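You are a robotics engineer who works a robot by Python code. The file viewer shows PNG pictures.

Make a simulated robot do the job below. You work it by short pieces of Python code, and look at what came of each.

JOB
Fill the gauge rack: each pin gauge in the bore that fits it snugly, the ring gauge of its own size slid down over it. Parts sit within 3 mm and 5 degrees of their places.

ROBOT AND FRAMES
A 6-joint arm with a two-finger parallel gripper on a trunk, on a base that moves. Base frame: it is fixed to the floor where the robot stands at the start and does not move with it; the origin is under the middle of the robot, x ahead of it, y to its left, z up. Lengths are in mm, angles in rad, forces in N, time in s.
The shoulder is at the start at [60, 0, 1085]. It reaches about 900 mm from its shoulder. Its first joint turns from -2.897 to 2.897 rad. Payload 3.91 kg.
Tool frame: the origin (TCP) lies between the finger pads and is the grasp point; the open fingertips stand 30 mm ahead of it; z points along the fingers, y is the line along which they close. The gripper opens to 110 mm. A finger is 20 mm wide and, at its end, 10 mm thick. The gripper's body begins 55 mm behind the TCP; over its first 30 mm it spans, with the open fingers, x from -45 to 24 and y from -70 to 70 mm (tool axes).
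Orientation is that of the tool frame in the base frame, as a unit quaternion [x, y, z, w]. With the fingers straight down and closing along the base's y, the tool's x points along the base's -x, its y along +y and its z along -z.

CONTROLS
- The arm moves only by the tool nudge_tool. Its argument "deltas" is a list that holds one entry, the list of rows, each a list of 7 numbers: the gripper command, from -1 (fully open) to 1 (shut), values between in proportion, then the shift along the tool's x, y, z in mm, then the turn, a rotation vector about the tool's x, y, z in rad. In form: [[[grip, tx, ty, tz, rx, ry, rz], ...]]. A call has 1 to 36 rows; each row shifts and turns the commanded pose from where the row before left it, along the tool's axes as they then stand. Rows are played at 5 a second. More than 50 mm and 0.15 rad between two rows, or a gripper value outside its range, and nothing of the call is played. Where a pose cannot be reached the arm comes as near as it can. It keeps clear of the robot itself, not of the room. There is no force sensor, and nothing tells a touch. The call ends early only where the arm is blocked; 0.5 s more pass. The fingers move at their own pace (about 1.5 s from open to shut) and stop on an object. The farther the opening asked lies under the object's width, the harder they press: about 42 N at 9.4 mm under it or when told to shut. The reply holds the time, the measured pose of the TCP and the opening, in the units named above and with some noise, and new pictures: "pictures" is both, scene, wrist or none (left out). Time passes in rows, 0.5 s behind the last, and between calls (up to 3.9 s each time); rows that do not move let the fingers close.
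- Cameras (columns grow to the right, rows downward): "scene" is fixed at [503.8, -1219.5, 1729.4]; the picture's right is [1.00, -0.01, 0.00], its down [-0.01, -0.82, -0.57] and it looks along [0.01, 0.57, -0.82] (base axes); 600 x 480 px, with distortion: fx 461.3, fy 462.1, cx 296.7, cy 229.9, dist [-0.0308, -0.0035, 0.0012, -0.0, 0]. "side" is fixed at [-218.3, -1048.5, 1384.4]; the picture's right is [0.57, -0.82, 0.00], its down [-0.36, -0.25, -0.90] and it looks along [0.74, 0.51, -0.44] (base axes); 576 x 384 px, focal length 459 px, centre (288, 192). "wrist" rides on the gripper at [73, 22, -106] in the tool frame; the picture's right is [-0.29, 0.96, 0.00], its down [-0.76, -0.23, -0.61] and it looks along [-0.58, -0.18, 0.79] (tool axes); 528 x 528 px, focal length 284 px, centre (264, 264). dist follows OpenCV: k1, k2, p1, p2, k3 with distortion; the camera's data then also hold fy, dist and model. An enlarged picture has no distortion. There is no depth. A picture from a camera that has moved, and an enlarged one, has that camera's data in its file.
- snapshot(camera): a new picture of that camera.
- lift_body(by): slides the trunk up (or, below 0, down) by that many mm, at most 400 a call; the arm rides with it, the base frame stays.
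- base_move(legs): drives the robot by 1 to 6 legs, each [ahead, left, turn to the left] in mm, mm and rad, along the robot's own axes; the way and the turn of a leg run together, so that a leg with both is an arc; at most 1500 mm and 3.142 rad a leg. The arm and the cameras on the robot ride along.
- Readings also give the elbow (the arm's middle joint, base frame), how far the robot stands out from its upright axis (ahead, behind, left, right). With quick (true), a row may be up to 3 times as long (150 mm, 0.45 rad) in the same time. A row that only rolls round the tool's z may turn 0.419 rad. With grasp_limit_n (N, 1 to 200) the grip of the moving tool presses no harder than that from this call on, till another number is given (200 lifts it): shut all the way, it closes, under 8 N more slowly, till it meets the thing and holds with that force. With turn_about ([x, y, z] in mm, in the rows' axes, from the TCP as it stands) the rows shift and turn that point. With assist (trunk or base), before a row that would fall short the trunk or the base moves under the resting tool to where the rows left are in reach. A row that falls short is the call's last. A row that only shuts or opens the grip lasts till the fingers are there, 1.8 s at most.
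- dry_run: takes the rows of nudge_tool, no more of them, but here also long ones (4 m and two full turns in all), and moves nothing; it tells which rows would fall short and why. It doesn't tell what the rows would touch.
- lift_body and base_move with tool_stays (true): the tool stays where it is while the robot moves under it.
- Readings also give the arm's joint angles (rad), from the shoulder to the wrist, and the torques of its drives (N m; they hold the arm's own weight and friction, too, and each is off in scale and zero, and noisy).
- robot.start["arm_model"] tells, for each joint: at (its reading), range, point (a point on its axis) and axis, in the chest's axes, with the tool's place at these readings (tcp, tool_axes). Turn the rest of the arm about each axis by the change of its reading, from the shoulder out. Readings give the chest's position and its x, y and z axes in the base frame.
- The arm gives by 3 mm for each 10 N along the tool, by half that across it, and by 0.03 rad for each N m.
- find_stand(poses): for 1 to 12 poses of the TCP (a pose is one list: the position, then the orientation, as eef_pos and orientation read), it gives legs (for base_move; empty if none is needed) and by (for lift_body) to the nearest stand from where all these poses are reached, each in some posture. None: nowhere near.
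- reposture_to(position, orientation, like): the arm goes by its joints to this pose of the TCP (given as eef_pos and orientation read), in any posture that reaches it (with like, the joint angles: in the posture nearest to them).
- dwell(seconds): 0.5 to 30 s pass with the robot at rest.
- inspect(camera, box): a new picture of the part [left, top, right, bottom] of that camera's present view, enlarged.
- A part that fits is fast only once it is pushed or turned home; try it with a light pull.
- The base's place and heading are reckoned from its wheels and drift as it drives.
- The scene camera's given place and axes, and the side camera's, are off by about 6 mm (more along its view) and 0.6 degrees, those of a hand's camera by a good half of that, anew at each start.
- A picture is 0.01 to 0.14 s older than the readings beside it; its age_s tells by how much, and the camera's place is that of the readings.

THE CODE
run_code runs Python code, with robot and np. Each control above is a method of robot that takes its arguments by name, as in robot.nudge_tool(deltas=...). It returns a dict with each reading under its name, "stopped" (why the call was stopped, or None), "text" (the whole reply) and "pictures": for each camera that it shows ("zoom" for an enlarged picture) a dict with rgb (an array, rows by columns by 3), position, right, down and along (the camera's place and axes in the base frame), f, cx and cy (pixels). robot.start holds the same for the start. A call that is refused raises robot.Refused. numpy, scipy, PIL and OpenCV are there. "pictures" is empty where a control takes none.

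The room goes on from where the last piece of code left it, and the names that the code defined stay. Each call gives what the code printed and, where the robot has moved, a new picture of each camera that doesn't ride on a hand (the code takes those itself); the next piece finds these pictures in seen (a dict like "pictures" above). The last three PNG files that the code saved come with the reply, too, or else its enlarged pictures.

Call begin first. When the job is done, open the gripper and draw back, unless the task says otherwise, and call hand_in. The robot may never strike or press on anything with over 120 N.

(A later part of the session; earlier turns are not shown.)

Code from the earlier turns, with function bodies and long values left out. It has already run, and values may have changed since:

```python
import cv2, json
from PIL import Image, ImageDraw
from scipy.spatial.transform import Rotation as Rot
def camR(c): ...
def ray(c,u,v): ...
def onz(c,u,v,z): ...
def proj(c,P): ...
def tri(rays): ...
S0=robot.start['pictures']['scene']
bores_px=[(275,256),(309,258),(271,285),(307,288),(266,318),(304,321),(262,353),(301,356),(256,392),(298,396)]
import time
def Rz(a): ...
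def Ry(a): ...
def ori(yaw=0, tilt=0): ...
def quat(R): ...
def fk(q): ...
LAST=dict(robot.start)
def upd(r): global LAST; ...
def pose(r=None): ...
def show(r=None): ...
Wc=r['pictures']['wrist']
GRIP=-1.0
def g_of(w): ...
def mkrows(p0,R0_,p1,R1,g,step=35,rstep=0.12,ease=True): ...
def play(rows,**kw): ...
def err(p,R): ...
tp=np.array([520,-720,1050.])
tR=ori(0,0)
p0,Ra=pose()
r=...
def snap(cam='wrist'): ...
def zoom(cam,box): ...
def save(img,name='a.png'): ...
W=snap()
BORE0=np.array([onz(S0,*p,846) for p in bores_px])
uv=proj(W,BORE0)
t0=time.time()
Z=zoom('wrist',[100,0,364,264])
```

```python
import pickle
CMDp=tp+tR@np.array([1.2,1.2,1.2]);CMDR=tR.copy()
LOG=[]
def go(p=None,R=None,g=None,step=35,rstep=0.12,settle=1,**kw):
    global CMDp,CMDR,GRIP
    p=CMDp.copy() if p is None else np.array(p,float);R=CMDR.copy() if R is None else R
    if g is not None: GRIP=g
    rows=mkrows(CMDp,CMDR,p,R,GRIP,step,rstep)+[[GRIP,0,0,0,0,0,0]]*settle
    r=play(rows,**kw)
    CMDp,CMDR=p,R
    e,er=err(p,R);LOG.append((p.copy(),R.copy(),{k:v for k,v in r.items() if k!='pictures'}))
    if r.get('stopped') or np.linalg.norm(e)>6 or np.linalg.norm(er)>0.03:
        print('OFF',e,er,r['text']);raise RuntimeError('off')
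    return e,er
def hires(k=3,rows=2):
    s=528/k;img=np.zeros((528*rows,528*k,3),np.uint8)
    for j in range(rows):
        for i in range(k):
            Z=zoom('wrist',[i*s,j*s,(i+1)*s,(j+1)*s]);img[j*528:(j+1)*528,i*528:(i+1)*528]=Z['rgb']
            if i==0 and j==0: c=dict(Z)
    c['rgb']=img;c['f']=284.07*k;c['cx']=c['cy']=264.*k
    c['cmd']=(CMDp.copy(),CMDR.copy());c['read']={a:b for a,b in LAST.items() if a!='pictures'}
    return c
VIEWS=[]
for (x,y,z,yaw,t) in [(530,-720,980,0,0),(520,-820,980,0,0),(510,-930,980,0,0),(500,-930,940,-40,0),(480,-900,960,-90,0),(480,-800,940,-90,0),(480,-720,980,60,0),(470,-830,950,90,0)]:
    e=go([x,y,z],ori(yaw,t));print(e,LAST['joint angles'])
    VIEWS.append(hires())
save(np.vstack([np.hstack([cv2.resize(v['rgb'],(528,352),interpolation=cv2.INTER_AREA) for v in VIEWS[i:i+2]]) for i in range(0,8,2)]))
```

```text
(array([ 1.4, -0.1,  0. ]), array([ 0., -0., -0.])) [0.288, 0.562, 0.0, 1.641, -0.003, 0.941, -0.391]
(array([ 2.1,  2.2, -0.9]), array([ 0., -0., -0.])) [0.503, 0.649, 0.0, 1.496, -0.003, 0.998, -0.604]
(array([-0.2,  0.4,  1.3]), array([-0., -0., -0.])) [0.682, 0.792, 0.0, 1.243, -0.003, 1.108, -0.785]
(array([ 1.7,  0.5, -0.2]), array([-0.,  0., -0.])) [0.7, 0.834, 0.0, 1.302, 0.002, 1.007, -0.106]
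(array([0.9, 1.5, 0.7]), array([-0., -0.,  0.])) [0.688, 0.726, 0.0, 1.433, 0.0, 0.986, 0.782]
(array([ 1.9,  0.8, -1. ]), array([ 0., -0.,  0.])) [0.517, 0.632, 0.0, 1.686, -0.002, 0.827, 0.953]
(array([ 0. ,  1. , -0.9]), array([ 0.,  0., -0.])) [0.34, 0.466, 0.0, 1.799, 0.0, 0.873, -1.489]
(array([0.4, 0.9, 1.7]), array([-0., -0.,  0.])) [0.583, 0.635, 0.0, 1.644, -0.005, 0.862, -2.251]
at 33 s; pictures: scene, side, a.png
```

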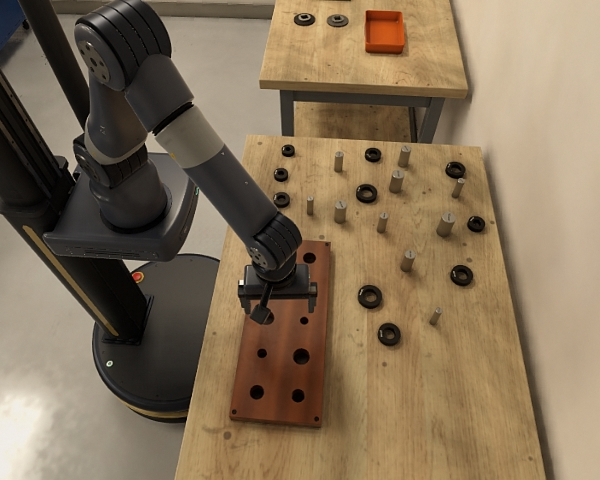

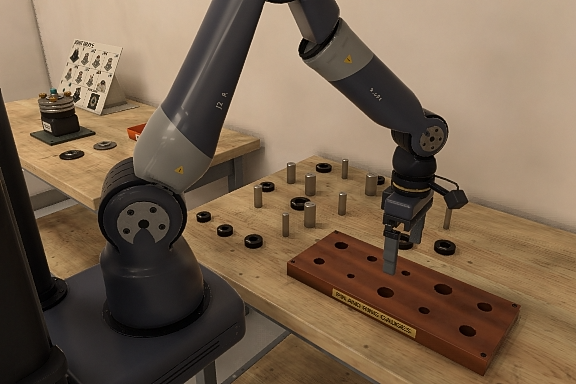

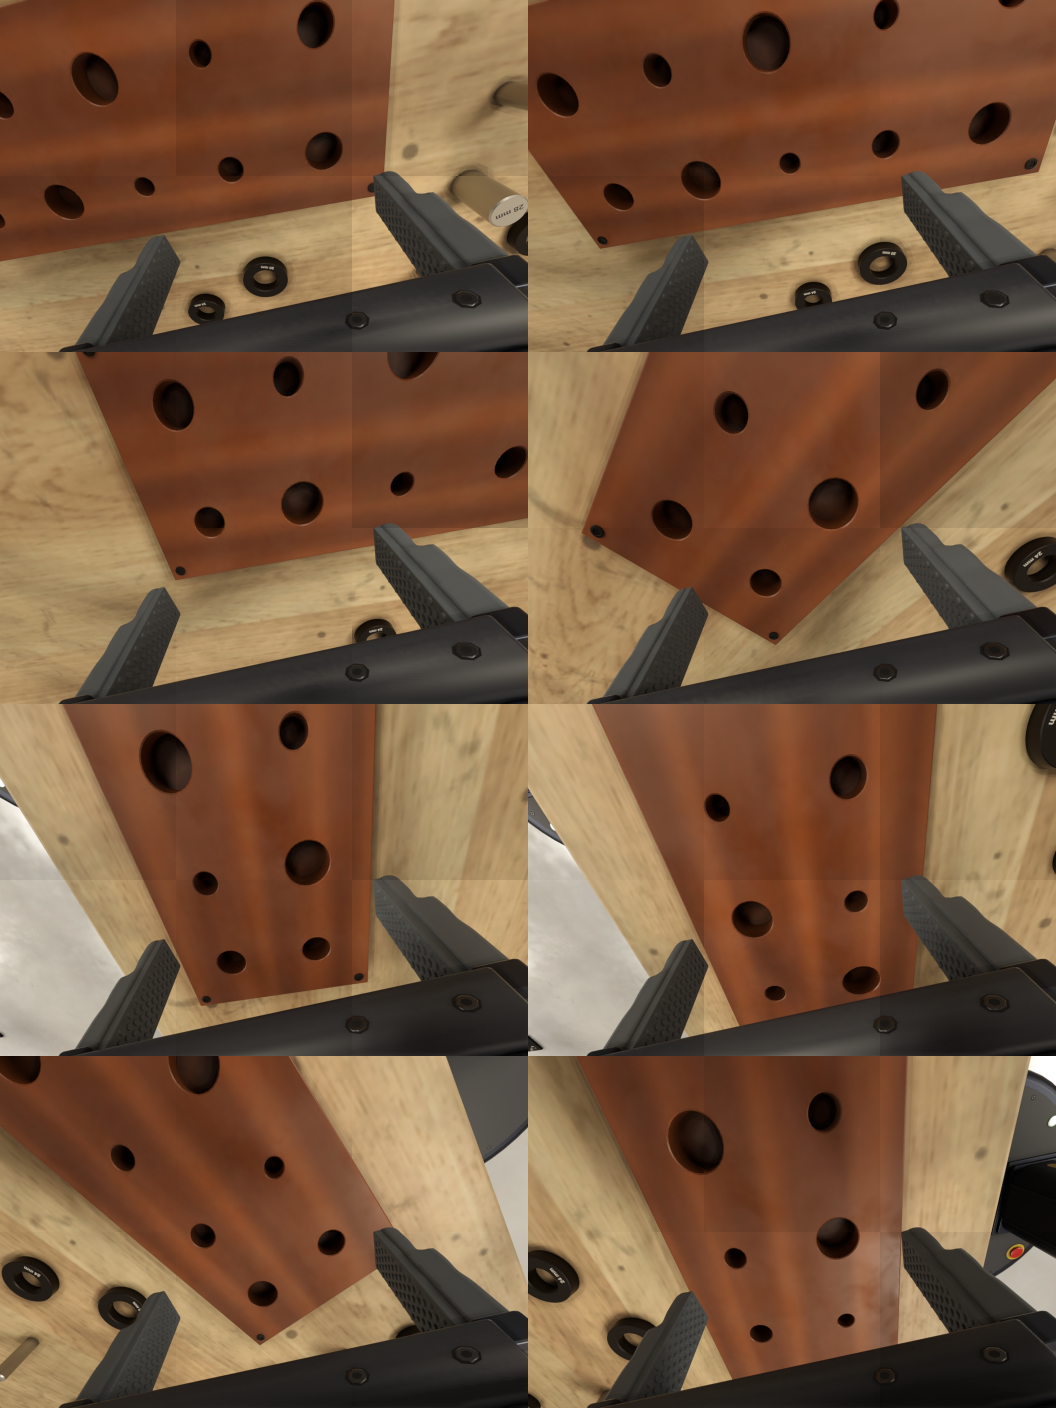

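```python
for (x,y,z,yaw,t) in [(470,-720,960,150,0),(480,-800,930,30,0),(540,-800,1000,-20,15),(480,-760,1020,-20,-12),(520,-740,920,-10,0),(505,-890,920,-10,0),(520,-860,1060,-20,0)]:
    e=go([x,y,z],ori(yaw,t));print(e,LAST['joint angles'])
    VIEWS.append(hires())
save(VIEWS[-2]['rgb'])
```

```text
OFF [1.2 5.8 1. ] [ 0.01 -0.    0.06] t: 35.0
eef_pos: [468.8, -725.8, 959.0]
orientation: [0.957, -0.289, -0.001, 0.004]
opening: 110.4
joint angles: [0.36, 0.497, 0.0, 1.834, -0.012, 0.808, -3.007]
joint torques: [0.21, -7.84, -0.13, -5.08, 0.02, -0.16, 0.11]
elbow: [270.1, -625.0, 1416.4]
out of reach, approached as far as the arm can: row 10 (row 10: joint 6 at its end (1 is at the shoulder); short by 5.0 mm and 0.07 rad)
joints allow a turn about the tool's z of: [5.934, 0.0]
trunk travel left (down, up): [-525.0, 65.0]
robot x, y, heading: [82.4, -553.0, -0.104]
stands out: [484.0, 296.0, 296.0, 296.0]
chest position: [80.2, -553.2, 1084.9]
chest axes: [[0.9948, -0.1022, -0.0005], [0.1022, 0.9948, -0.0002], [0.0005, 0.0002, 1.0]]
Traceback (most recent call last):
  File "code12", line 3, in <module>
    e=go([x,y,z],ori(yaw,t));print(e,LAST['joint angles'])
  File "code11", line 14, in go
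    print('OFF',e,er,r['text']);raise RuntimeError('off')
                                ^^^^^^^^^^^^^^^^^^^^^^^^^
RuntimeError: off
at 35 s; pictures: scene, side
```

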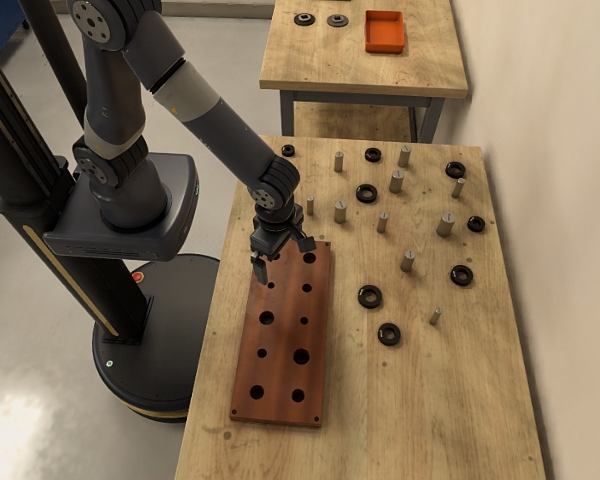

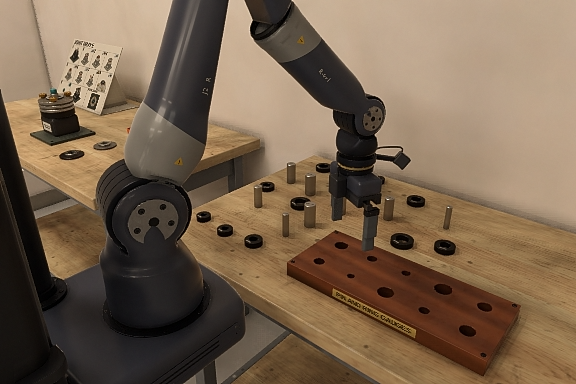

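```python
def sync():
    global CMDp,CMDR
    CMDp,CMDR=pose()
sync();VIEWS.append(hires())
for (x,y,z,yaw,t) in [(480,-800,930,30,0),(540,-800,1000,-20,15),(480,-760,1020,-20,-12),(520,-740,920,-10,0),(505,-890,920,-10,0),(520,-860,1060,-20,0)]:
    e=go([x,y,z],ori(yaw,t));print(e[0],e[1]*1000,LAST['joint angles'])
    VIEWS.append(hires())
save(VIEWS[-2]['rgb'])
for l in LOG: print(l[2]['t'],l[2]['chest position'],l[2]['robot x, y, heading'],l[2]['chest axes'][0],l[2]['trunk travel left (down, up)'])
```

```text
[-1.  -0.3 -0.2] [-0.9  -4.38  6.  ] [0.51, 0.66, 0.0, 1.682, -0.002, 0.801, -1.129]
[-1.5  1.7 -0.2] [5.12 2.13 0.35] [0.461, 0.527, 0.0, 1.648, 0.08, 0.71, -0.267]
[-0.7  0.4 -0.9] [-0.02 -2.22  0.67] [0.412, 0.534, 0.0, 1.548, -0.037, 1.265, -0.148]
[-0.5  1.  -0.2] [-3.98  0.35  5.7 ] [0.342, 0.684, 0.0, 1.677, 0.003, 0.78, -0.267]
[-1.   2.6  0.8] [-3.98  0.35  5.7 ] [0.635, 0.824, 0.0, 1.401, 0.003, 0.918, -0.56]
[-2.1  0.3  0.1] [ 3.94 -0.69 -3.31] [0.562, 0.593, 0.0, 1.311, -0.002, 1.236, -0.318]
17.7 [78.4, -552.3, 1086.1] [82.4, -553.0, -0.104] [0.9948, -0.1022, -0.0008] [-525.0, 65.0]
19.0 [78.3, -552.5, 1086.1] [82.4, -552.9, -0.104] [0.9948, -0.1022, -0.0007] [-525.0, 65.0]
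20.5 [79.6, -553.0, 1084.2] [82.4, -552.9, -0.104] [0.9948, -0.1022, -0.0007] [-525.0, 65.0]
22.3 [79.6, -553.1, 1084.2] [82.4, -553.0, -0.104] [0.9948, -0.1022, -0.0007] [-525.0, 65.0]
24.8 [79.6, -553.0, 1084.2] [82.4, -553.0, -0.104] [0.9948, -0.1022, -0.0006] [-525.0, 65.0]
26.0 [79.6, -552.6, 1084.2] [82.4, -553.0, -0.104] [0.9948, -0.1023, -0.0006] [-525.0, 65.0]
31.2 [80.2, -553.2, 1084.9] [82.4, -553.0, -0.104] [0.9948, -0.1022, -0.0005] [-525.0, 65.0]
32.9 [80.3, -553.6, 1084.9] [82.4, -552.9, -0.104] [0.9948, -0.1022, -0.0006] [-525.0, 65.0]
35.0 [80.2, -553.2, 1084.9] [82.4, -553.0, -0.104] [0.9948, -0.1022, -0.0005] [-525.0, 65.0]
39.0 [80.3, -553.5, 1084.9] [82.4, -553.0, -0.104] [0.9948, -0.1022, -0.0007] [-525.0, 65.0]
41.4 [80.2, -553.4, 1084.9] [82.4, -553.0, -0.104] [0.9948, -0.1022, -0.0006] [-525.0, 65.0]
43.0 [80.3, -553.4, 1084.9] [82.4, -553.0, -0.104] [0.9948, -0.1022, -0.0006] [-525.0, 65.0]
44.5 [80.4, -553.3, 1084.9] [82.4, -553.0, -0.104] [0.9948, -0.1022, -0.0007] [-525.0, 65.0]
46.4 [78.8, -553.4, 1084.1] [82.4, -552.9, -0.104] [0.9948, -0.1022, -0.0007] [-525.0, 65.0]
47.9 [78.7, -553.2, 1084.1] [82.4, -553.0, -0.104] [0.9948, -0.1022, -0.0006] [-525.0, 65.0]
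at 48 s; pictures: scene, side, a.png
```

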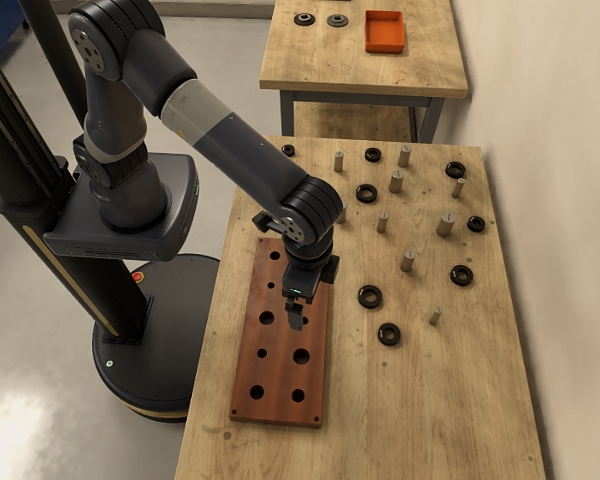

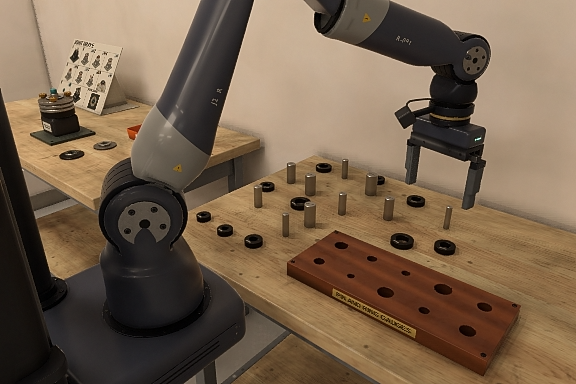

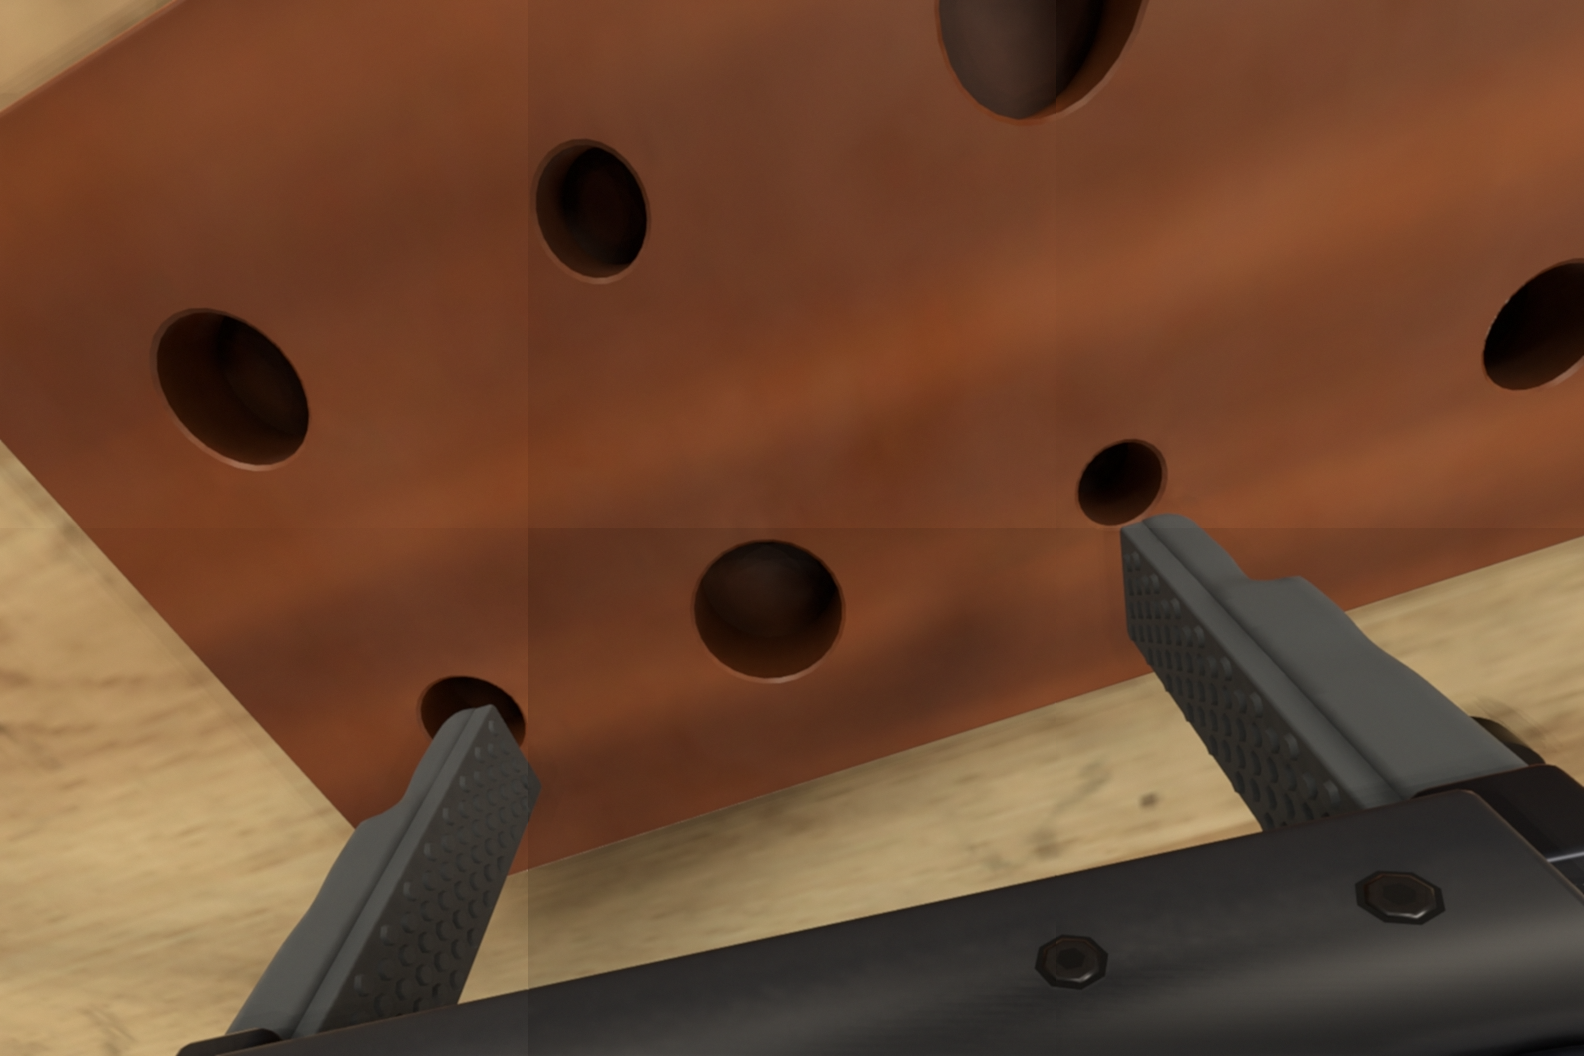

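```python
from scipy.ndimage import map_coordinates, gaussian_filter1d, gaussian_filter
from scipy.optimize import least_squares
def samp(img,uv):
    return map_coordinates(img,[uv[...,1]-.5,uv[...,0]-.5],order=1,mode='nearest')
def backz(c,uv,z):
    uv=np.atleast_2d(uv)
    d=np.c_[(uv[:,0]-c['cx'])/c['f'],(uv[:,1]-c['cy'])/c['f'],np.ones(len(uv))]@camR(c).T
    o=np.array(c['position'],float)
    return o+d*((z-o[2])/d[:,2])[:,None]
def inimg(c,uv,m=3):
    h,w=c['rgb'].shape[:2];return (uv[...,0]>m)&(uv[...,0]<w-m)&(uv[...,1]>m)&(uv[...,1]<h-m)
def circ_edges(c,img,C,r,band,sign=1,n=72,dr=0.05,sig=3,ang=None):
    th=np.linspace(0,2*np.pi,n,endpoint=False) if ang is None else ang
    rs=np.arange(r-band,r+band,dr)
    P=np.stack([C[0]+np.outer(np.cos(th),rs),C[1]+np.outer(np.sin(th),rs),np.full((len(th),len(rs)),C[2])],-1)
    uv=proj(c,P.reshape(-1,3)).reshape(len(th),len(rs),2)
    I=samp(img,uv);G=gaussian_filter1d(I,sig,axis=1,order=1,mode='nearest')/dr
    G=np.abs(G) if sign==0 else sign*G
    k=G.argmax(1);ii=np.arange(len(th))
    ok=(k>1)&(k<len(rs)-2)&inimg(c,uv).all(1)
    return uv[ii,k][ok],G[ii,k][ok],th[ok]
def fitcirc(P,r0=None,fs=0.1,c0=None):
    c0=P[:,:2].mean(0) if c0 is None else np.array(c0[:2])
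    if r0 is None:
        s=least_squares(lambda x:np.hypot(*(P[:,:2]-x[:2]).T)-x[2],[*c0,np.hypot(*(P[:,:2]-c0).T).mean()],loss='cauchy',f_scale=fs);return s.x,s.fun
    s=least_squares(lambda x:np.hypot(*(P[:,:2]-x[:2]).T)-r0,c0,loss='cauchy',f_scale=fs);return np.r_[s.x,r0],s.fun
def coarse(c,img,C,r,rng=10,st=1.,sign=1,d=1.2):
    th=np.linspace(0,2*np.pi,40,endpoint=False);g=np.arange(-rng,rng+.01,st)
    X,Y=np.meshgrid(g,g);X=X.ravel();Y=Y.ravel();I=[]
    for rr in (r-d,r+d):
        P=np.stack([C[0]+X[:,None]+rr*np.cos(th),C[1]+Y[:,None]+rr*np.sin(th),np.full((len(X),40),C[2])],-1)
        I.append(samp(img,proj(c,P.reshape(-1,3))).reshape(len(X),40))
    s=np.clip(sign*(I[1]-I[0]),-30,30).mean(1);k=s.argmax()
    return np.array([C[0]+X[k],C[1]+Y[k],C[2]]),s[k]
# mask of the hand itself (3x picture), open fingers
HANDM=np.zeros((1056,1584),np.uint8)
cv2.fillPoly(HANDM,[np.array([(170,1056),(350,820),(445,705),(495,695),(550,785),(470,995),(1255,825),(1120,640),(1112,520),(1185,505),(1310,570),(1500,740),(1584,760),(1584,1056)])],1)
BSIZE=[22,28,14,20,30,16,18,32,26,24]
def bore_obs(c,B,rads,rng=10,mask=HANDM):
    img=c['rgb'][...,0].astype(float);out={}
    for i,(C,r) in enumerate(zip(B,rads)):
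        uv=proj(c,C)[0]
        if ((C-c['position'])@c['along'])<50 or not inimg(c,uv,20): continue
        if mask is not None and mask[int(uv[1]),int(uv[0])]: continue
        C1,s=coarse(c,img,C,r,rng)
        if s<12: continue
        x=np.r_[C1[:2],r]
        for band in (2.0,0.8):
            e,G,th=circ_edges(c,img,[x[0],x[1],C[2]],x[2],band)
            if mask is not None and len(e):
                k=mask[e[:,1].astype(int),e[:,0].astype(int)]==0;e=e[k]
            if len(e)<30: break
            P=backz(c,e,C[2]);x,res=fitcirc(P,c0=x)
        else:
            v=P-c['position'];rad=(P[:,:2]-x[:2])/x[2]
            k=(np.abs(res)<0.3)&((v[:,:2]*rad).sum(1)/np.abs(v[:,2])>-0.85)
            if k.sum()>=25: out[i]=(e[k],x,np.std(res[k]))
    return out
OBS=[]
for v in VIEWS:
    o=bore_obs(v,BORE0,[s/2+.3 for s in BSIZE]);OBS.append(o)
    print(' '.join(f"{i}:({x[0]:.1f},{x[1]:.1f},d{2*x[2]:.1f},{sd:.2f})" for i,(e,x,sd) in o.items()))
```

```text
0:(456.0,-665.2,d23.0,0.03) 1:(535.8,-673.4,d29.2,0.06) 2:(448.0,-742.9,d14.8,0.02) 3:(527.8,-751.2,d21.0,0.04) 4:(440.0,-820.6,d31.2,0.05) 5:(519.8,-829.0,d16.9,0.04) 6:(432.0,-898.4,d18.9,0.04) 7:(511.8,-906.9,d33.3,0.07)
1:(535.4,-670.4,d29.1,0.05) 2:(447.9,-739.9,d14.7,0.02) 3:(527.6,-748.0,d20.9,0.05) 4:(439.9,-817.5,d31.1,0.07) 5:(519.7,-825.7,d16.8,0.03) 6:(431.9,-895.2,d18.9,0.03) 7:(511.8,-903.5,d33.3,0.10) 8:(424.0,-973.0,d27.1,0.05) 9:(503.9,-981.5,d25.1,0.05)
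3:(528.7,-746.4,d20.9,0.06) 5:(520.8,-823.4,d17.7,0.11) 6:(432.8,-893.3,d19.7,0.12) 7:(513.0,-901.8,d33.2,0.05) 8:(425.3,-971.4,d27.1,0.04) 9:(505.1,-979.5,d25.0,0.08)
5:(520.5,-824.2,d16.9,0.02) 6:(432.3,-894.2,d19.0,0.03) 7:(512.6,-902.3,d33.4,0.04) 8:(424.3,-972.4,d27.3,0.05) 9:(504.7,-980.7,d25.2,0.05)
4:(439.8,-820.0,d31.2,0.04) 5:(519.6,-828.1,d16.8,0.05) 6:(431.8,-897.8,d18.9,0.03) 7:(511.7,-905.9,d33.3,0.06) 8:(423.7,-975.9,d27.1,0.07) 9:(503.8,-983.9,d25.1,0.05)
2:(447.9,-744.6,d14.9,0.03) 3:(528.5,-752.7,d21.2,0.03) 4:(439.8,-823.4,d31.6,0.06) 5:(520.6,-831.5,d17.1,0.06) 6:(431.6,-902.6,d19.1,0.05) 7:(512.7,-910.6,d33.7,0.08)
0:(454.3,-664.8,d22.8,0.05) 1:(533.7,-672.8,d29.1,0.08) 2:(446.4,-742.1,d14.7,0.04) 3:(525.8,-750.2,d20.9,0.07) 4:(438.5,-819.5,d31.0,0.04) 5:(517.9,-827.6,d16.8,0.06)
2:(446.5,-737.0,d14.9,0.08) 3:(527.4,-745.2,d21.1,0.06) 4:(438.1,-815.5,d32.7,0.12) 5:(519.3,-824.2,d17.0,0.04) 6:(430.0,-894.3,d20.0,0.12) 7:(511.1,-902.9,d33.6,0.05)
0:(452.5,-665.2,d24.5,0.11) 1:(533.0,-674.1,d29.5,0.10) 2:(445.0,-744.2,d14.8,0.03) 3:(524.9,-751.9,d22.0,0.12) 4:(437.3,-822.4,d31.3,0.04)
0:(455.6,-662.6,d22.9,0.06) 2:(447.6,-740.5,d14.8,0.03) 3:(527.7,-748.6,d21.0,0.05) 4:(439.6,-818.4,d31.3,0.05) 5:(519.8,-826.6,d16.9,0.07) 6:(431.6,-896.3,d19.0,0.03) 7:(511.7,-904.7,d33.5,0.07)
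3:(526.4,-750.7,d20.9,0.03) 5:(518.6,-828.5,d16.8,0.04) 6:(430.9,-898.1,d19.0,0.06) 7:(510.8,-906.3,d33.3,0.06) 9:(503.0,-984.5,d25.0,0.07)
0:(457.5,-665.3,d22.8,0.04) 2:(449.6,-742.7,d14.6,0.05) 3:(529.2,-750.8,d20.8,0.06) 4:(441.8,-820.3,d31.1,0.07) 5:(521.4,-828.4,d16.8,0.07) 6:(433.9,-898.0,d18.8,0.05) 7:(513.6,-906.3,d33.2,0.09) 8:(426.0,-976.0,d27.0,0.08)
0:(454.9,-664.8,d23.0,0.02) 1:(534.6,-672.9,d29.2,0.04) 2:(447.0,-742.5,d14.8,0.02) 3:(526.8,-750.6,d21.0,0.05) 4:(439.1,-820.3,d31.3,0.06) 7:(511.2,-906.9,d33.4,0.07)
3:(528.5,-745.0,d21.2,0.04) 4:(439.8,-815.2,d31.6,0.05) 5:(520.5,-823.4,d17.0,0.03) 6:(431.7,-893.8,d19.1,0.04) 7:(512.6,-902.1,d33.7,0.05) 8:(423.6,-972.6,d27.5,0.06)
1:(536.1,-672.3,d29.0,0.07) 3:(528.3,-748.7,d21.6,0.12) 4:(441.3,-818.4,d30.9,0.07) 5:(520.6,-826.4,d16.6,0.05) 6:(433.4,-895.6,d18.7,0.05) 7:(512.7,-903.7,d33.0,0.09) 8:(425.5,-972.9,d26.9,0.07) 9:(504.9,-981.1,d24.9,0.07)
at 48 s; pictures: none, as the robot has not moved
```

```python
from scipy.sparse import lil_matrix
# nominal camera in tool
def toolcam(v):
    p,R=pose(v['read']);return R.T@(np.array(v['position'])-p),R.T@camR(v)
tc=[toolcam(v) for v in VIEWS]
TCp=np.mean([t[0] for t in tc],0);TCR=Rot.from_matrix(np.array([t[1] for t in tc])).mean().as_matrix()
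print(TCp,np.std([t[0] for t in tc],0),TCR.round(4).tolist())
def readtool(v):
    R=camR(v)@TCR.T;return np.array(v['position'])-R@TCp,R
def mkcam(v,p,R,he):
    c=dict(v);Rc=R@TCR@Rot.from_rotvec(he[3:6]).as_matrix()
    c['position']=p+R@(TCp+he[:3]);c['right'],c['down'],c['along']=Rc.T;return c
def BA(VS,OB,sp=1.0,sr=0.003,freef=False):
    n=len(VS);RT=[readtool(v) for v in VS]
    x0=np.r_[np.zeros(6),846,0,np.c_[BORE0[:,:2]+[-5,5],np.array(BSIZE)/2+.5].ravel(),np.zeros(6*n)]
    def f(x):
        he=x[:6];z=x[6];B=x[8:38].reshape(10,3);D=x[38:].reshape(n,6);out=[]
        for v,o,(p,R),d in zip(VS,OB,RT,D):
            c=mkcam(v,p+d[:3],Rot.from_rotvec(d[3:]).as_matrix()@R,he);c['f']=v['f']*(1+x[7])
            for i,(e,_,sd) in o.items():
                if sd>0.105: continue
                P=backz(c,e[::3],z);out.append((np.hypot(*(P[:,:2]-B[i,:2]).T)-B[i,2])/0.1)
            out.append(np.r_[d[:3]/sp,d[3:]/sr])
        out.append(np.r_[he[:3]/4,he[3:]/0.007,x[7]/(0.02 if freef else 1e-5)])
        return np.concatenate(out)
    s=least_squares(f,x0,x_scale='jac');s=least_squares(f,s.x,x_scale='jac',loss='soft_l1')
    return s
for ff in (True,False):
    s=BA(VIEWS,OBS,freef=ff);x=s.x
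    print('he',x[:3],x[3:6]*1000,'z',x[6],'f',x[7],'rms',np.sqrt(np.mean(s.fun**2)))
    B=x[8:38].reshape(10,3);print(np.c_[B[:,:2],2*B[:,2]-BSIZE])
    print(np.hypot(*(B[1::2,:2]-B[::2,:2]).T),np.hypot(*(B[2:,:2]-B[:-2,:2]).T))
D=x[38:].reshape(-1,6)
for v,d in zip(VIEWS,D):
    p,R=readtool(v);pt=p+d[:3];Rt=Rot.from_rotvec(d[3:]).as_matrix()@R
    print(v['cmd'][0].round(0),'true-read',d[:3],d[3:]*1000,'true-cmd',pt-v['cmd'][0],Rot.from_matrix(Rt@v['cmd'][1].T).as_rotvec()*1000)
```

```text
[  71.98   21.25 -105.17] [1.37 1.05 1.22] [[-0.2908, -0.76, -0.5812], [0.9568, -0.2307, -0.177], [0.0005, -0.6076, 0.7943]]
he [-1.02 -2.34  2.26] [4.09 0.82 0.9 ] z 851.2043906756722 f 0.00013745163470899272 rms 0.5714245913738375
[[ 455.73 -668.9     0.2 ]
 [ 532.91 -676.82    0.22]
 [ 448.02 -744.14    0.27]
 [ 525.23 -752.03    0.24]
 [ 440.34 -819.39    0.19]
 [ 517.56 -827.25    0.28]
 [ 432.63 -894.63    0.28]
 [ 509.87 -902.51    0.15]
 [ 424.93 -969.88    0.2 ]
 [ 502.18 -977.76    0.21]]
[77.59 77.61 77.62 77.64 77.65] [75.63 75.6  75.64 75.61 75.64 75.65 75.64 75.64]
he [-1.03 -2.35  2.26] [4.08 0.86 0.9 ] z 851.2182374964161 f 6.320003210628088e-08 rms 0.5715700894030594
[[ 455.73 -668.89    0.2 ]
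 [ 532.91 -676.8     0.23]
 [ 448.02 -744.14    0.27]
 [ 525.24 -752.02    0.24]
 [ 440.34 -819.39    0.19]
 [ 517.56 -827.25    0.29]
 [ 432.63 -894.63    0.28]
 [ 509.87 -902.51    0.16]
 [ 424.93 -969.88    0.2 ]
 [ 502.19 -977.77    0.21]]
[77.59 77.61 77.62 77.64 77.65] [75.64 75.61 75.64 75.62 75.64 75.65 75.64 75.65]
[ 530. -720.  980.] true-read [-0.32 -0.55 -0.11] [-1.11  1.25  1.14] true-cmd [-1.34 -1.8   0.22] [-1.26  4.11  1.35]
[ 520. -820.  980.] true-read [ 0.01 -0.63  0.09] [0.45 0.02 0.23] true-cmd [-1.38 -3.07 -0.26] [-0.22  2.88  1.42]
[ 510. -930.  980.] true-read [-0.96  1.42  0.07] [-0.37  0.25 -0.31] true-cmd [ 0.38 -1.2  -0.89] [-0.15  2.89  1.21]
[ 500. -930.  940.] true-read [0.3  0.37 0.13] [-1.25 -0.2  -0.19] true-cmd [-0.5  -1.76  0.69] [2.47 0.82 0.2 ]
[ 480. -900.  960.] true-read [0.45 1.07 0.58] [ 1.29  0.38 -0.35] true-cmd [-0.46 -2.4  -0.41] [ 2.27  2.61 -0.72]
[ 480. -800.  940.] true-read [-0.28  0.   -1.05] [ 1.69  0.05 -0.69] true-cmd [-0.57 -2.54  0.76] [ 0.24  3.6  -0.32]
[ 480. -720.  980.] true-read [ 0.43 -0.55  1.17] [ 1.35 -1.66  0.03] true-cmd [-2.11 -2.56 -0.12] [-0.28 -2.85 -0.81]
[ 470. -830.  950.] true-read [-0.48  0.18 -1.47] [ 0.15 -0.84  0.55] true-cmd [-1.2  -2.61 -1.53] [-0.9   4.64 -2.31]
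[ 469. -726.  959.] true-read [-0.54 -0.1  -0.48] [ 0.06 -0.42 -1.62] true-cmd [ 0.56 -2.73  1.  ] [-3.53 -1.38 -0.6 ]
[ 480. -800.  930.] true-read [0.51 0.43 1.17] [ 1.18 -0.23  1.13] true-cmd [ 1.49 -1.26 -0.41] [ 1.09  2.57 -5.38]
[ 540. -800. 1000.] true-read [0.6  0.48 0.1 ] [ 0.66 -1.27 -0.86] true-cmd [ 1.62 -1.41  0.37] [-2.64 -0.64 -0.37]
[ 480. -760. 1020.] true-read [-0.42 -0.58 -0.79] [ 0.3  -0.37  0.06] true-cmd [ 0.67 -1.02  1.18] [-0.77  0.62 -1.18]
[ 520. -740.  920.] true-read [ 0.75 -0.88  2.  ] [ 0.72 -0.61 -0.11] true-cmd [ 0.36 -1.11  0.64] [ 2.58 -0.15 -4.52]
[ 505. -890.  920.] true-read [ 0.53 -0.46 -0.18] [1.56 0.05 0.94] true-cmd [ 1.22 -2.32  0.17] [ 3.96  0.17 -4.89]
[ 520. -860. 1060.] true-read [-0.7   0.29 -0.46] [0.58 0.94 0.18] true-cmd [ 2.71 -0.53 -0.9 ] [-2.37  0.88  2.95]
at 48 s; pictures: none, as the robot has not moved
```

```python
def grid(cx,cy,a):
    G=np.array([[(j-.5)*78,-(i-2)*76] for i in range(5) for j in range(2)])
    return G@Rz(a)[:2,:2].T+[cx,cy]
def BA2(VS,OB,sp=1.0,sr=0.002,useread=True):
    n=len(VS);RT=[readtool(v) for v in VS]
    RT=[((p+pose(v['read'])[0])/2,R) for (p,R),v in zip(RT,VS)]
    x0=np.r_[np.zeros(6),851,0.17,479,-823,-0.102,np.zeros(6*n)]
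    def f(x):
        he=x[:6];z=x[6];B=grid(*x[8:11]);D=x[11:].reshape(n,6);out=[]
        for v,o,(p,R),d in zip(VS,OB,RT,D):
            c=mkcam(v,p+d[:3],Rot.from_rotvec(d[3:]).as_matrix()@R,he)
            for i,(e,_,sd) in o.items():
                if sd>0.105: continue
                P=backz(c,e[::3],z);out.append((np.hypot(*(P[:,:2]-B[i,:2]).T)-BSIZE[i]/2-x[7])/0.1)
            out.append(np.r_[d[:3]/sp,d[3:]/sr])
        out.append(np.r_[he[:3]/4,he[3:]/0.007])
        return np.concatenate(out)
    s=least_squares(f,x0,x_scale='jac');s=least_squares(f,s.x,x_scale='jac',loss='soft_l1')
    return s,RT
s,RT=BA2(VIEWS,OBS);x=s.x
print('he',x[:3],x[3:6]*1000,'z',x[6],'dr',x[7],x[8:11],'rms',np.sqrt(np.mean(s.fun**2)))
cov=np.linalg.inv(s.jac.T@s.jac);print(np.sqrt(np.diag(cov))[:11].round(4).tolist())
D=x[11:].reshape(-1,6)
for v,d,(p,R) in zip(VIEWS,D,RT):
    pt=p+d[:3]
    print(v['cmd'][0].round(0),'true-cam',pt-readtool(v)[0],'true-eef',pt-pose(v['read'])[0],'chest',np.array(v['read']['chest position'])-[79,-553,1085])
HE=x[:6].copy();ZB=x[6];BORE=np.c_[grid(*x[8:11]),np.full(10,ZB)]
ct=mkcam(VIEWS[-2],np.zeros(3),np.eye(3),HE)
im=VIEWS[-2]['rgb'].copy()
for sy in (1,-1):
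    for seg in ([(10,55.2,-30),(10,55.2,30),(-10,55.2,30),(-10,55.2,-30)],[(10,55.2,30),(10,65.2,30),(10,65.2,10)]):
        uv=proj(ct,np.array(seg)*[1,sy,1]);print(uv.round(1).tolist())
        cv2.polylines(im,[((uv-.5)*16).astype(np.int32)],False,(0,255,0),1,cv2.LINE_AA,4)
save(np.hstack([cv2.resize(im[650:950,350:650],None,fx=2.5,fy=2.5),cv2.resize(im[480:780,1050:1350],None,fx=2.5,fy=2.5)]))
```

```text
he [-0.68 -1.8   1.93] [3.92 0.57 1.65] z 850.4403935701757 dr 0.16937075411202165 [ 478.82 -822.58   -0.1 ] rms 0.5848344351709562
[0.3526, 0.3698, 2.7304, 0.0006, 0.002, 0.0026, 2.7328, 0.0027, 0.3498, 0.344, 0.0032]
[ 530. -720.  980.] true-cam [-0.19  0.21 -0.07] true-eef [ 0.2  -1.14  0.26] chest [-0.6  0.7  1.1]
[ 520. -820.  980.] true-cam [ 0.04 -0.35  0.1 ] true-eef [ 0.75 -0.59 -1.16] chest [-0.7  0.5  1.1]
[ 510. -930.  980.] true-cam [-1.07  1.19  0.04] true-eef [ 0.07 -1.03  0.38] chest [ 0.6  0.  -0.8]
[ 500. -930.  940.] true-cam [-0.1   0.29 -0.09] true-eef [ 0.8  -1.35  0.27] chest [ 0.6 -0.1 -0.8]
[ 480. -900.  960.] true-cam [-0.18  1.44  0.46] true-eef [-0.19 -0.53  0.17] chest [ 0.6  0.  -0.8]
[ 480. -800.  940.] true-cam [-0.84  0.85 -1.23] true-eef [ 0.76 -0.89 -0.42] chest [ 0.6  0.4 -0.8]
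[ 480. -720.  980.] true-cam [0.72 0.45 1.2 ] true-eef [-1.82 -0.56 -0.98] chest [ 1.2 -0.2 -0.1]
[ 470. -830.  950.] true-cam [-0.23  0.88 -1.62] true-eef [-0.56 -1.01  0.03] chest [ 1.3 -0.6 -0.1]
[ 469. -726.  959.] true-cam [-0.41  1.47 -0.58] true-eef [ 0.7  -1.17  0.91] chest [ 1.2 -0.2 -0.1]
[ 480. -800.  930.] true-cam [0.61 0.9  0.92] true-eef [ 0.58 -1.09 -0.85] chest [ 1.3 -0.5 -0.1]
[ 540. -800. 1000.] true-cam [0.56 0.89 0.2 ] true-eef [0.08 0.7  0.27] chest [ 1.2 -0.4 -0.1]
[ 480. -760. 1020.] true-cam [-0.67  0.05 -0.58] true-eef [-0.29  0.01  0.48] chest [ 1.3 -0.4 -0.1]
[ 520. -740.  920.] true-cam [ 0.8  -0.18  1.74] true-eef [-0.1   0.6   0.18] chest [ 1.4 -0.3 -0.1]
[ 505. -890.  920.] true-cam [ 0.39 -0.47 -0.48] true-eef [0.08 0.27 0.66] chest [-0.2 -0.4 -0.9]
[ 520. -860. 1060.] true-cam [-0.93  0.41 -0.07] true-eef [ 0.37 -0.12 -0.4 ] chest [-0.3 -0.2 -0.9]
[[1298.4, 734.6], [1119.2, 526.4], [1127.3, 635.7], [1289.5, 872.3]]
[[1119.2, 526.4], [1184.5, 508.1], [1237.8, 557.2]]
[[364.8, 950.0], [496.5, 701.4], [546.9, 785.8], [448.5, 1044.1]]
[[496.5, 701.4], [447.7, 715.1], [408.8, 779.7]]
at 48 s; pictures: a.png
```

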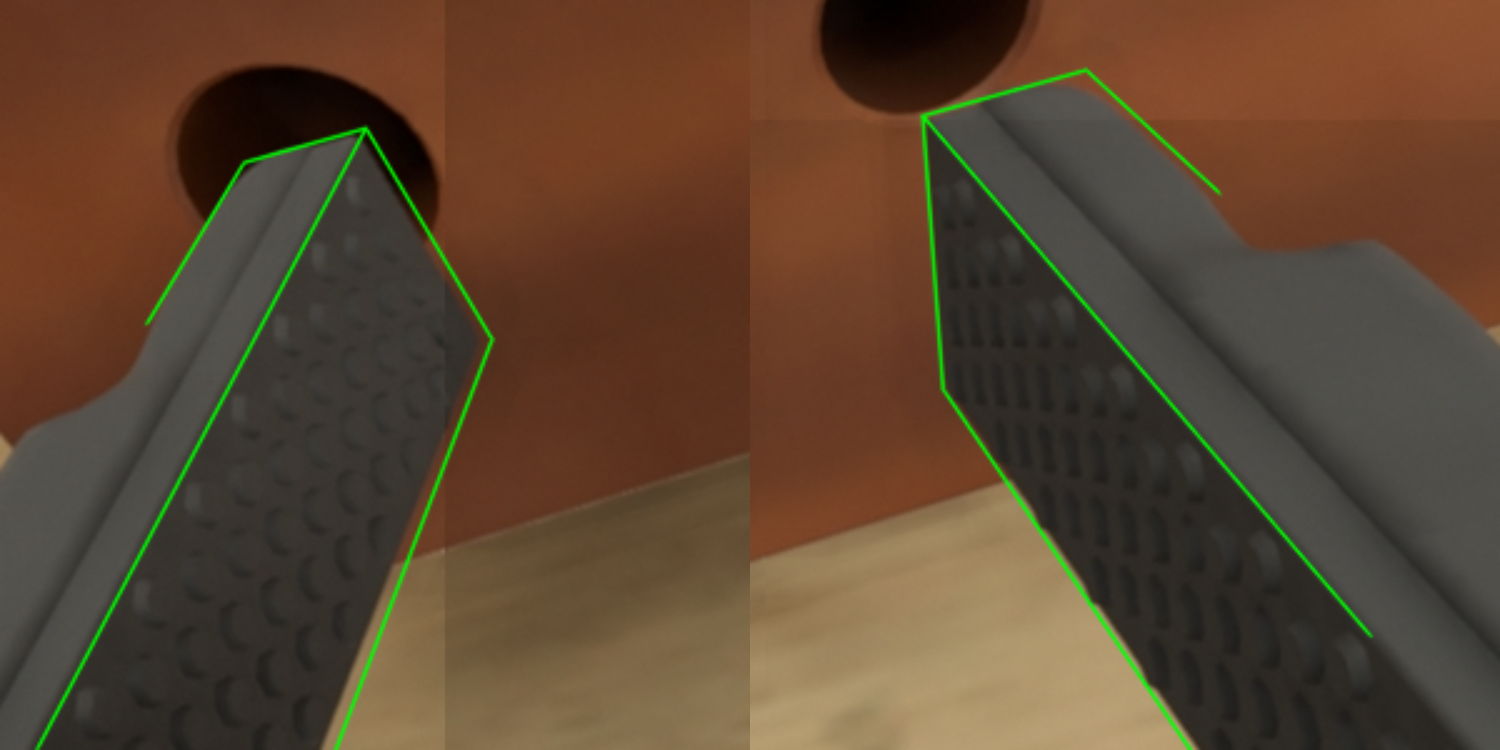

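```python
def grip(w,wait=2,**kw):
    global GRIP
    GRIP=g_of(w) if w is not None else 1.0
    r=play([[GRIP,0,0,0,0,0,0]]*wait,**kw);return r['opening']
go([600,-950,1000],ori(0,0))
FV=[]
tiles=[]
for w in (110,60,15):
    o=grip(w);o=upd(robot.dwell(seconds=0.5))['opening'];print(w,o)
    ct=mkcam(dict(f=284.07,cx=264,cy=264),np.zeros(3),np.eye(3),HE)
    row=[]
    for sy in (-1,1):
        uv=proj(ct,[0,sy*o/2,30])[0]
        Z=zoom('wrist',[uv[0]-44,uv[1]-44,uv[0]+44,uv[1]+44]);FV.append((o,sy,Z))
        cz=mkcam(Z,np.zeros(3),np.eye(3),HE);im=Z['rgb'].copy()
        for q in proj(cz,np.array([(10,o/2,30),(-10,o/2,30)])*[1,sy,1]):
            cv2.circle(im,tuple(int(a) for a in q),2,(255,0,0),-1);print(q.round(1))
        row.append(im)
    tiles.append(np.vstack(row))
save(np.hstack(tiles))
```

```text
110 110.4
[211.7 176.3]
[312.7 345.1]
[255.4 150.5]
[271.5 369.1]
60 59.8
[219.8 171.3]
[305.1 349.9]
[243. 157.]
[282.9 362.4]
15 15.9
[227.4 166.3]
[297.5 354.1]
[233.8 163. ]
[291.9 357.9]
at 54 s; pictures: scene, side, a.png
```

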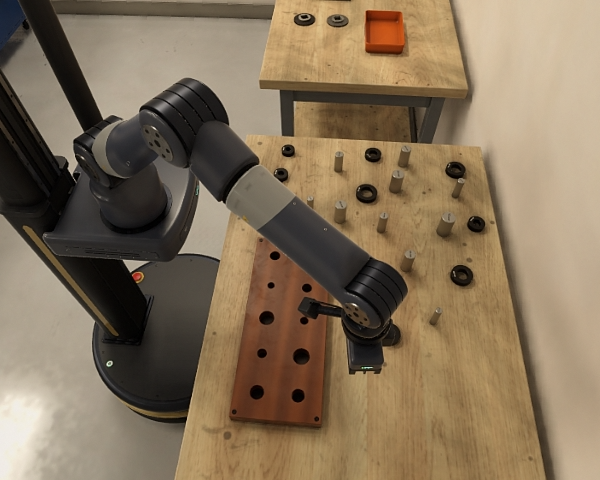

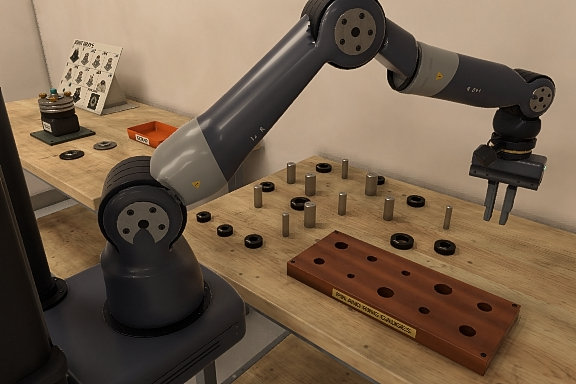

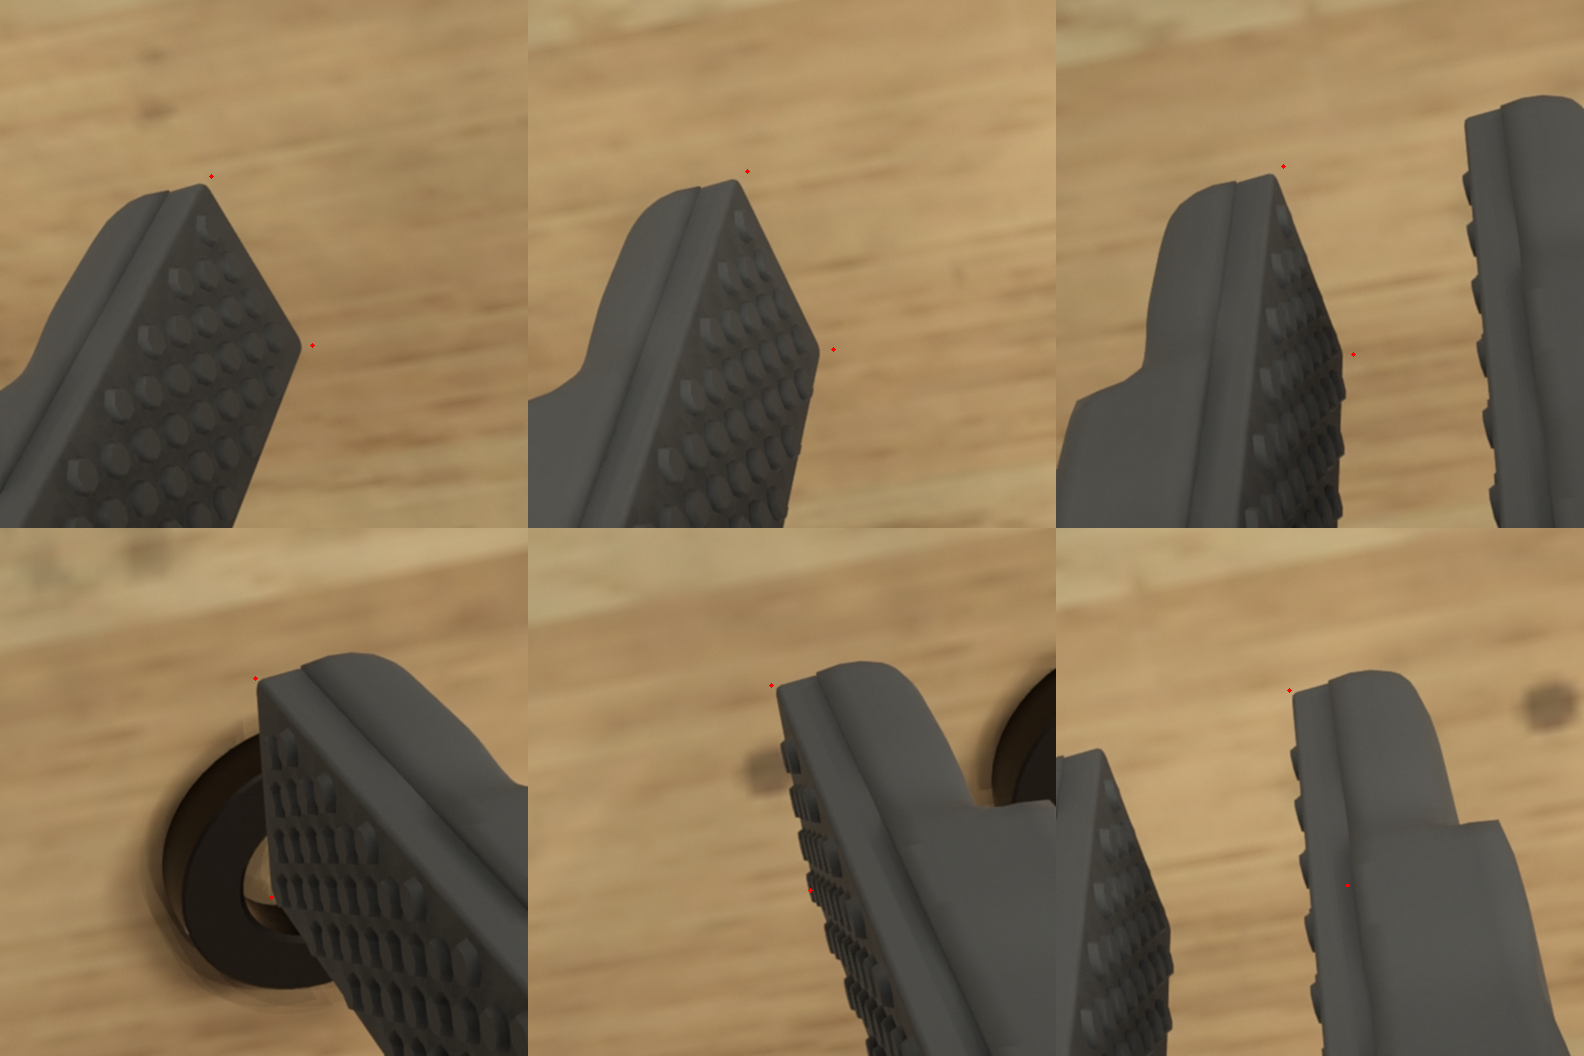

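```python
HE[1]+=0.3
def dry(p,R,p0=None,R0_=None):
    rows=mkrows(CMDp if p0 is None else p0,CMDR if R0_ is None else R0_,np.array(p,float),R,GRIP,60,0.14,False)
    return robot.dry_run(deltas=[rows])
grip(110)
r=dry([720,-760,980],ori(-15,0));print(r)
r=dry([900,-560,980],ori(0,0));print(r)
SV=[]
for (x,y,z,yaw,t) in [(730,-790,980,-15,0),(740,-600,980,0,0),(600,-560,980,0,0),(530,-400,980,0,0),(720,-400,980,10,0)]:
    e=go([x,y,z],ori(yaw,t));print(e[0],e[1]*1000,LAST['joint angles'])
    SV.append(hires())
save(np.vstack([np.hstack([cv2.resize(v['rgb'],(792,528),interpolation=cv2.INTER_AREA) for v in (SV+SV)[i:i+2]]) for i in range(0,6,2)]))
```

```text
{'stopped': None, 'text': 'every row is in reach', 'every row is in reach': '', 'pictures': {}}
{'stopped': None, 'text': 'would fall short: row 7, 8, 9 (row 7: joint 3 at its end (1 is at the shoulder); short by 20.0 mm and 0.0 rad; no clear posture reaches the last pose from here; it does with the base 200.0 mm ahead and 0.0 to the left; with assist the robot looks for a place from which the rows are in reach)', 'would fall short': 'row 7, 8, 9 (row 7: joint 3 at its end (1 is at the shoulder); short by 20.0 mm and 0.0 rad; no clear posture reaches the last pose from here; it does with the base 200.0 mm ahead and 0.0 to the left; with assist the robot looks for a place from which the rows are in reach)', 'pictures': {}}
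[-1.7  2.7  0. ] [-1.98  0.26 -0.93] [0.272, 1.103, 0.0, 0.648, 0.003, 1.391, -0.115]
[-0.4 -1.  -0.6] [ 6. -4.  2.] [-0.037, 0.993, 0.0, 0.857, -0.005, 1.292, -0.061]
[-1.4  0.1 -1.9] [ 6. -2.  2.] [-0.105, 0.644, 0.0, 1.497, -0.005, 1.002, 0.007]
[-0.9 -1.5 -1.4] [ 0. -2.  4.] [-0.489, 0.562, 0.0, 1.637, 0.002, 0.942, 0.389]
[-1.2  0.2  1. ] [-3.99 -0.35  2.27] [-0.367, 0.993, 0.0, 0.862, 0.003, 1.285, 0.093]
at 67 s; pictures: scene, side, a.png
```

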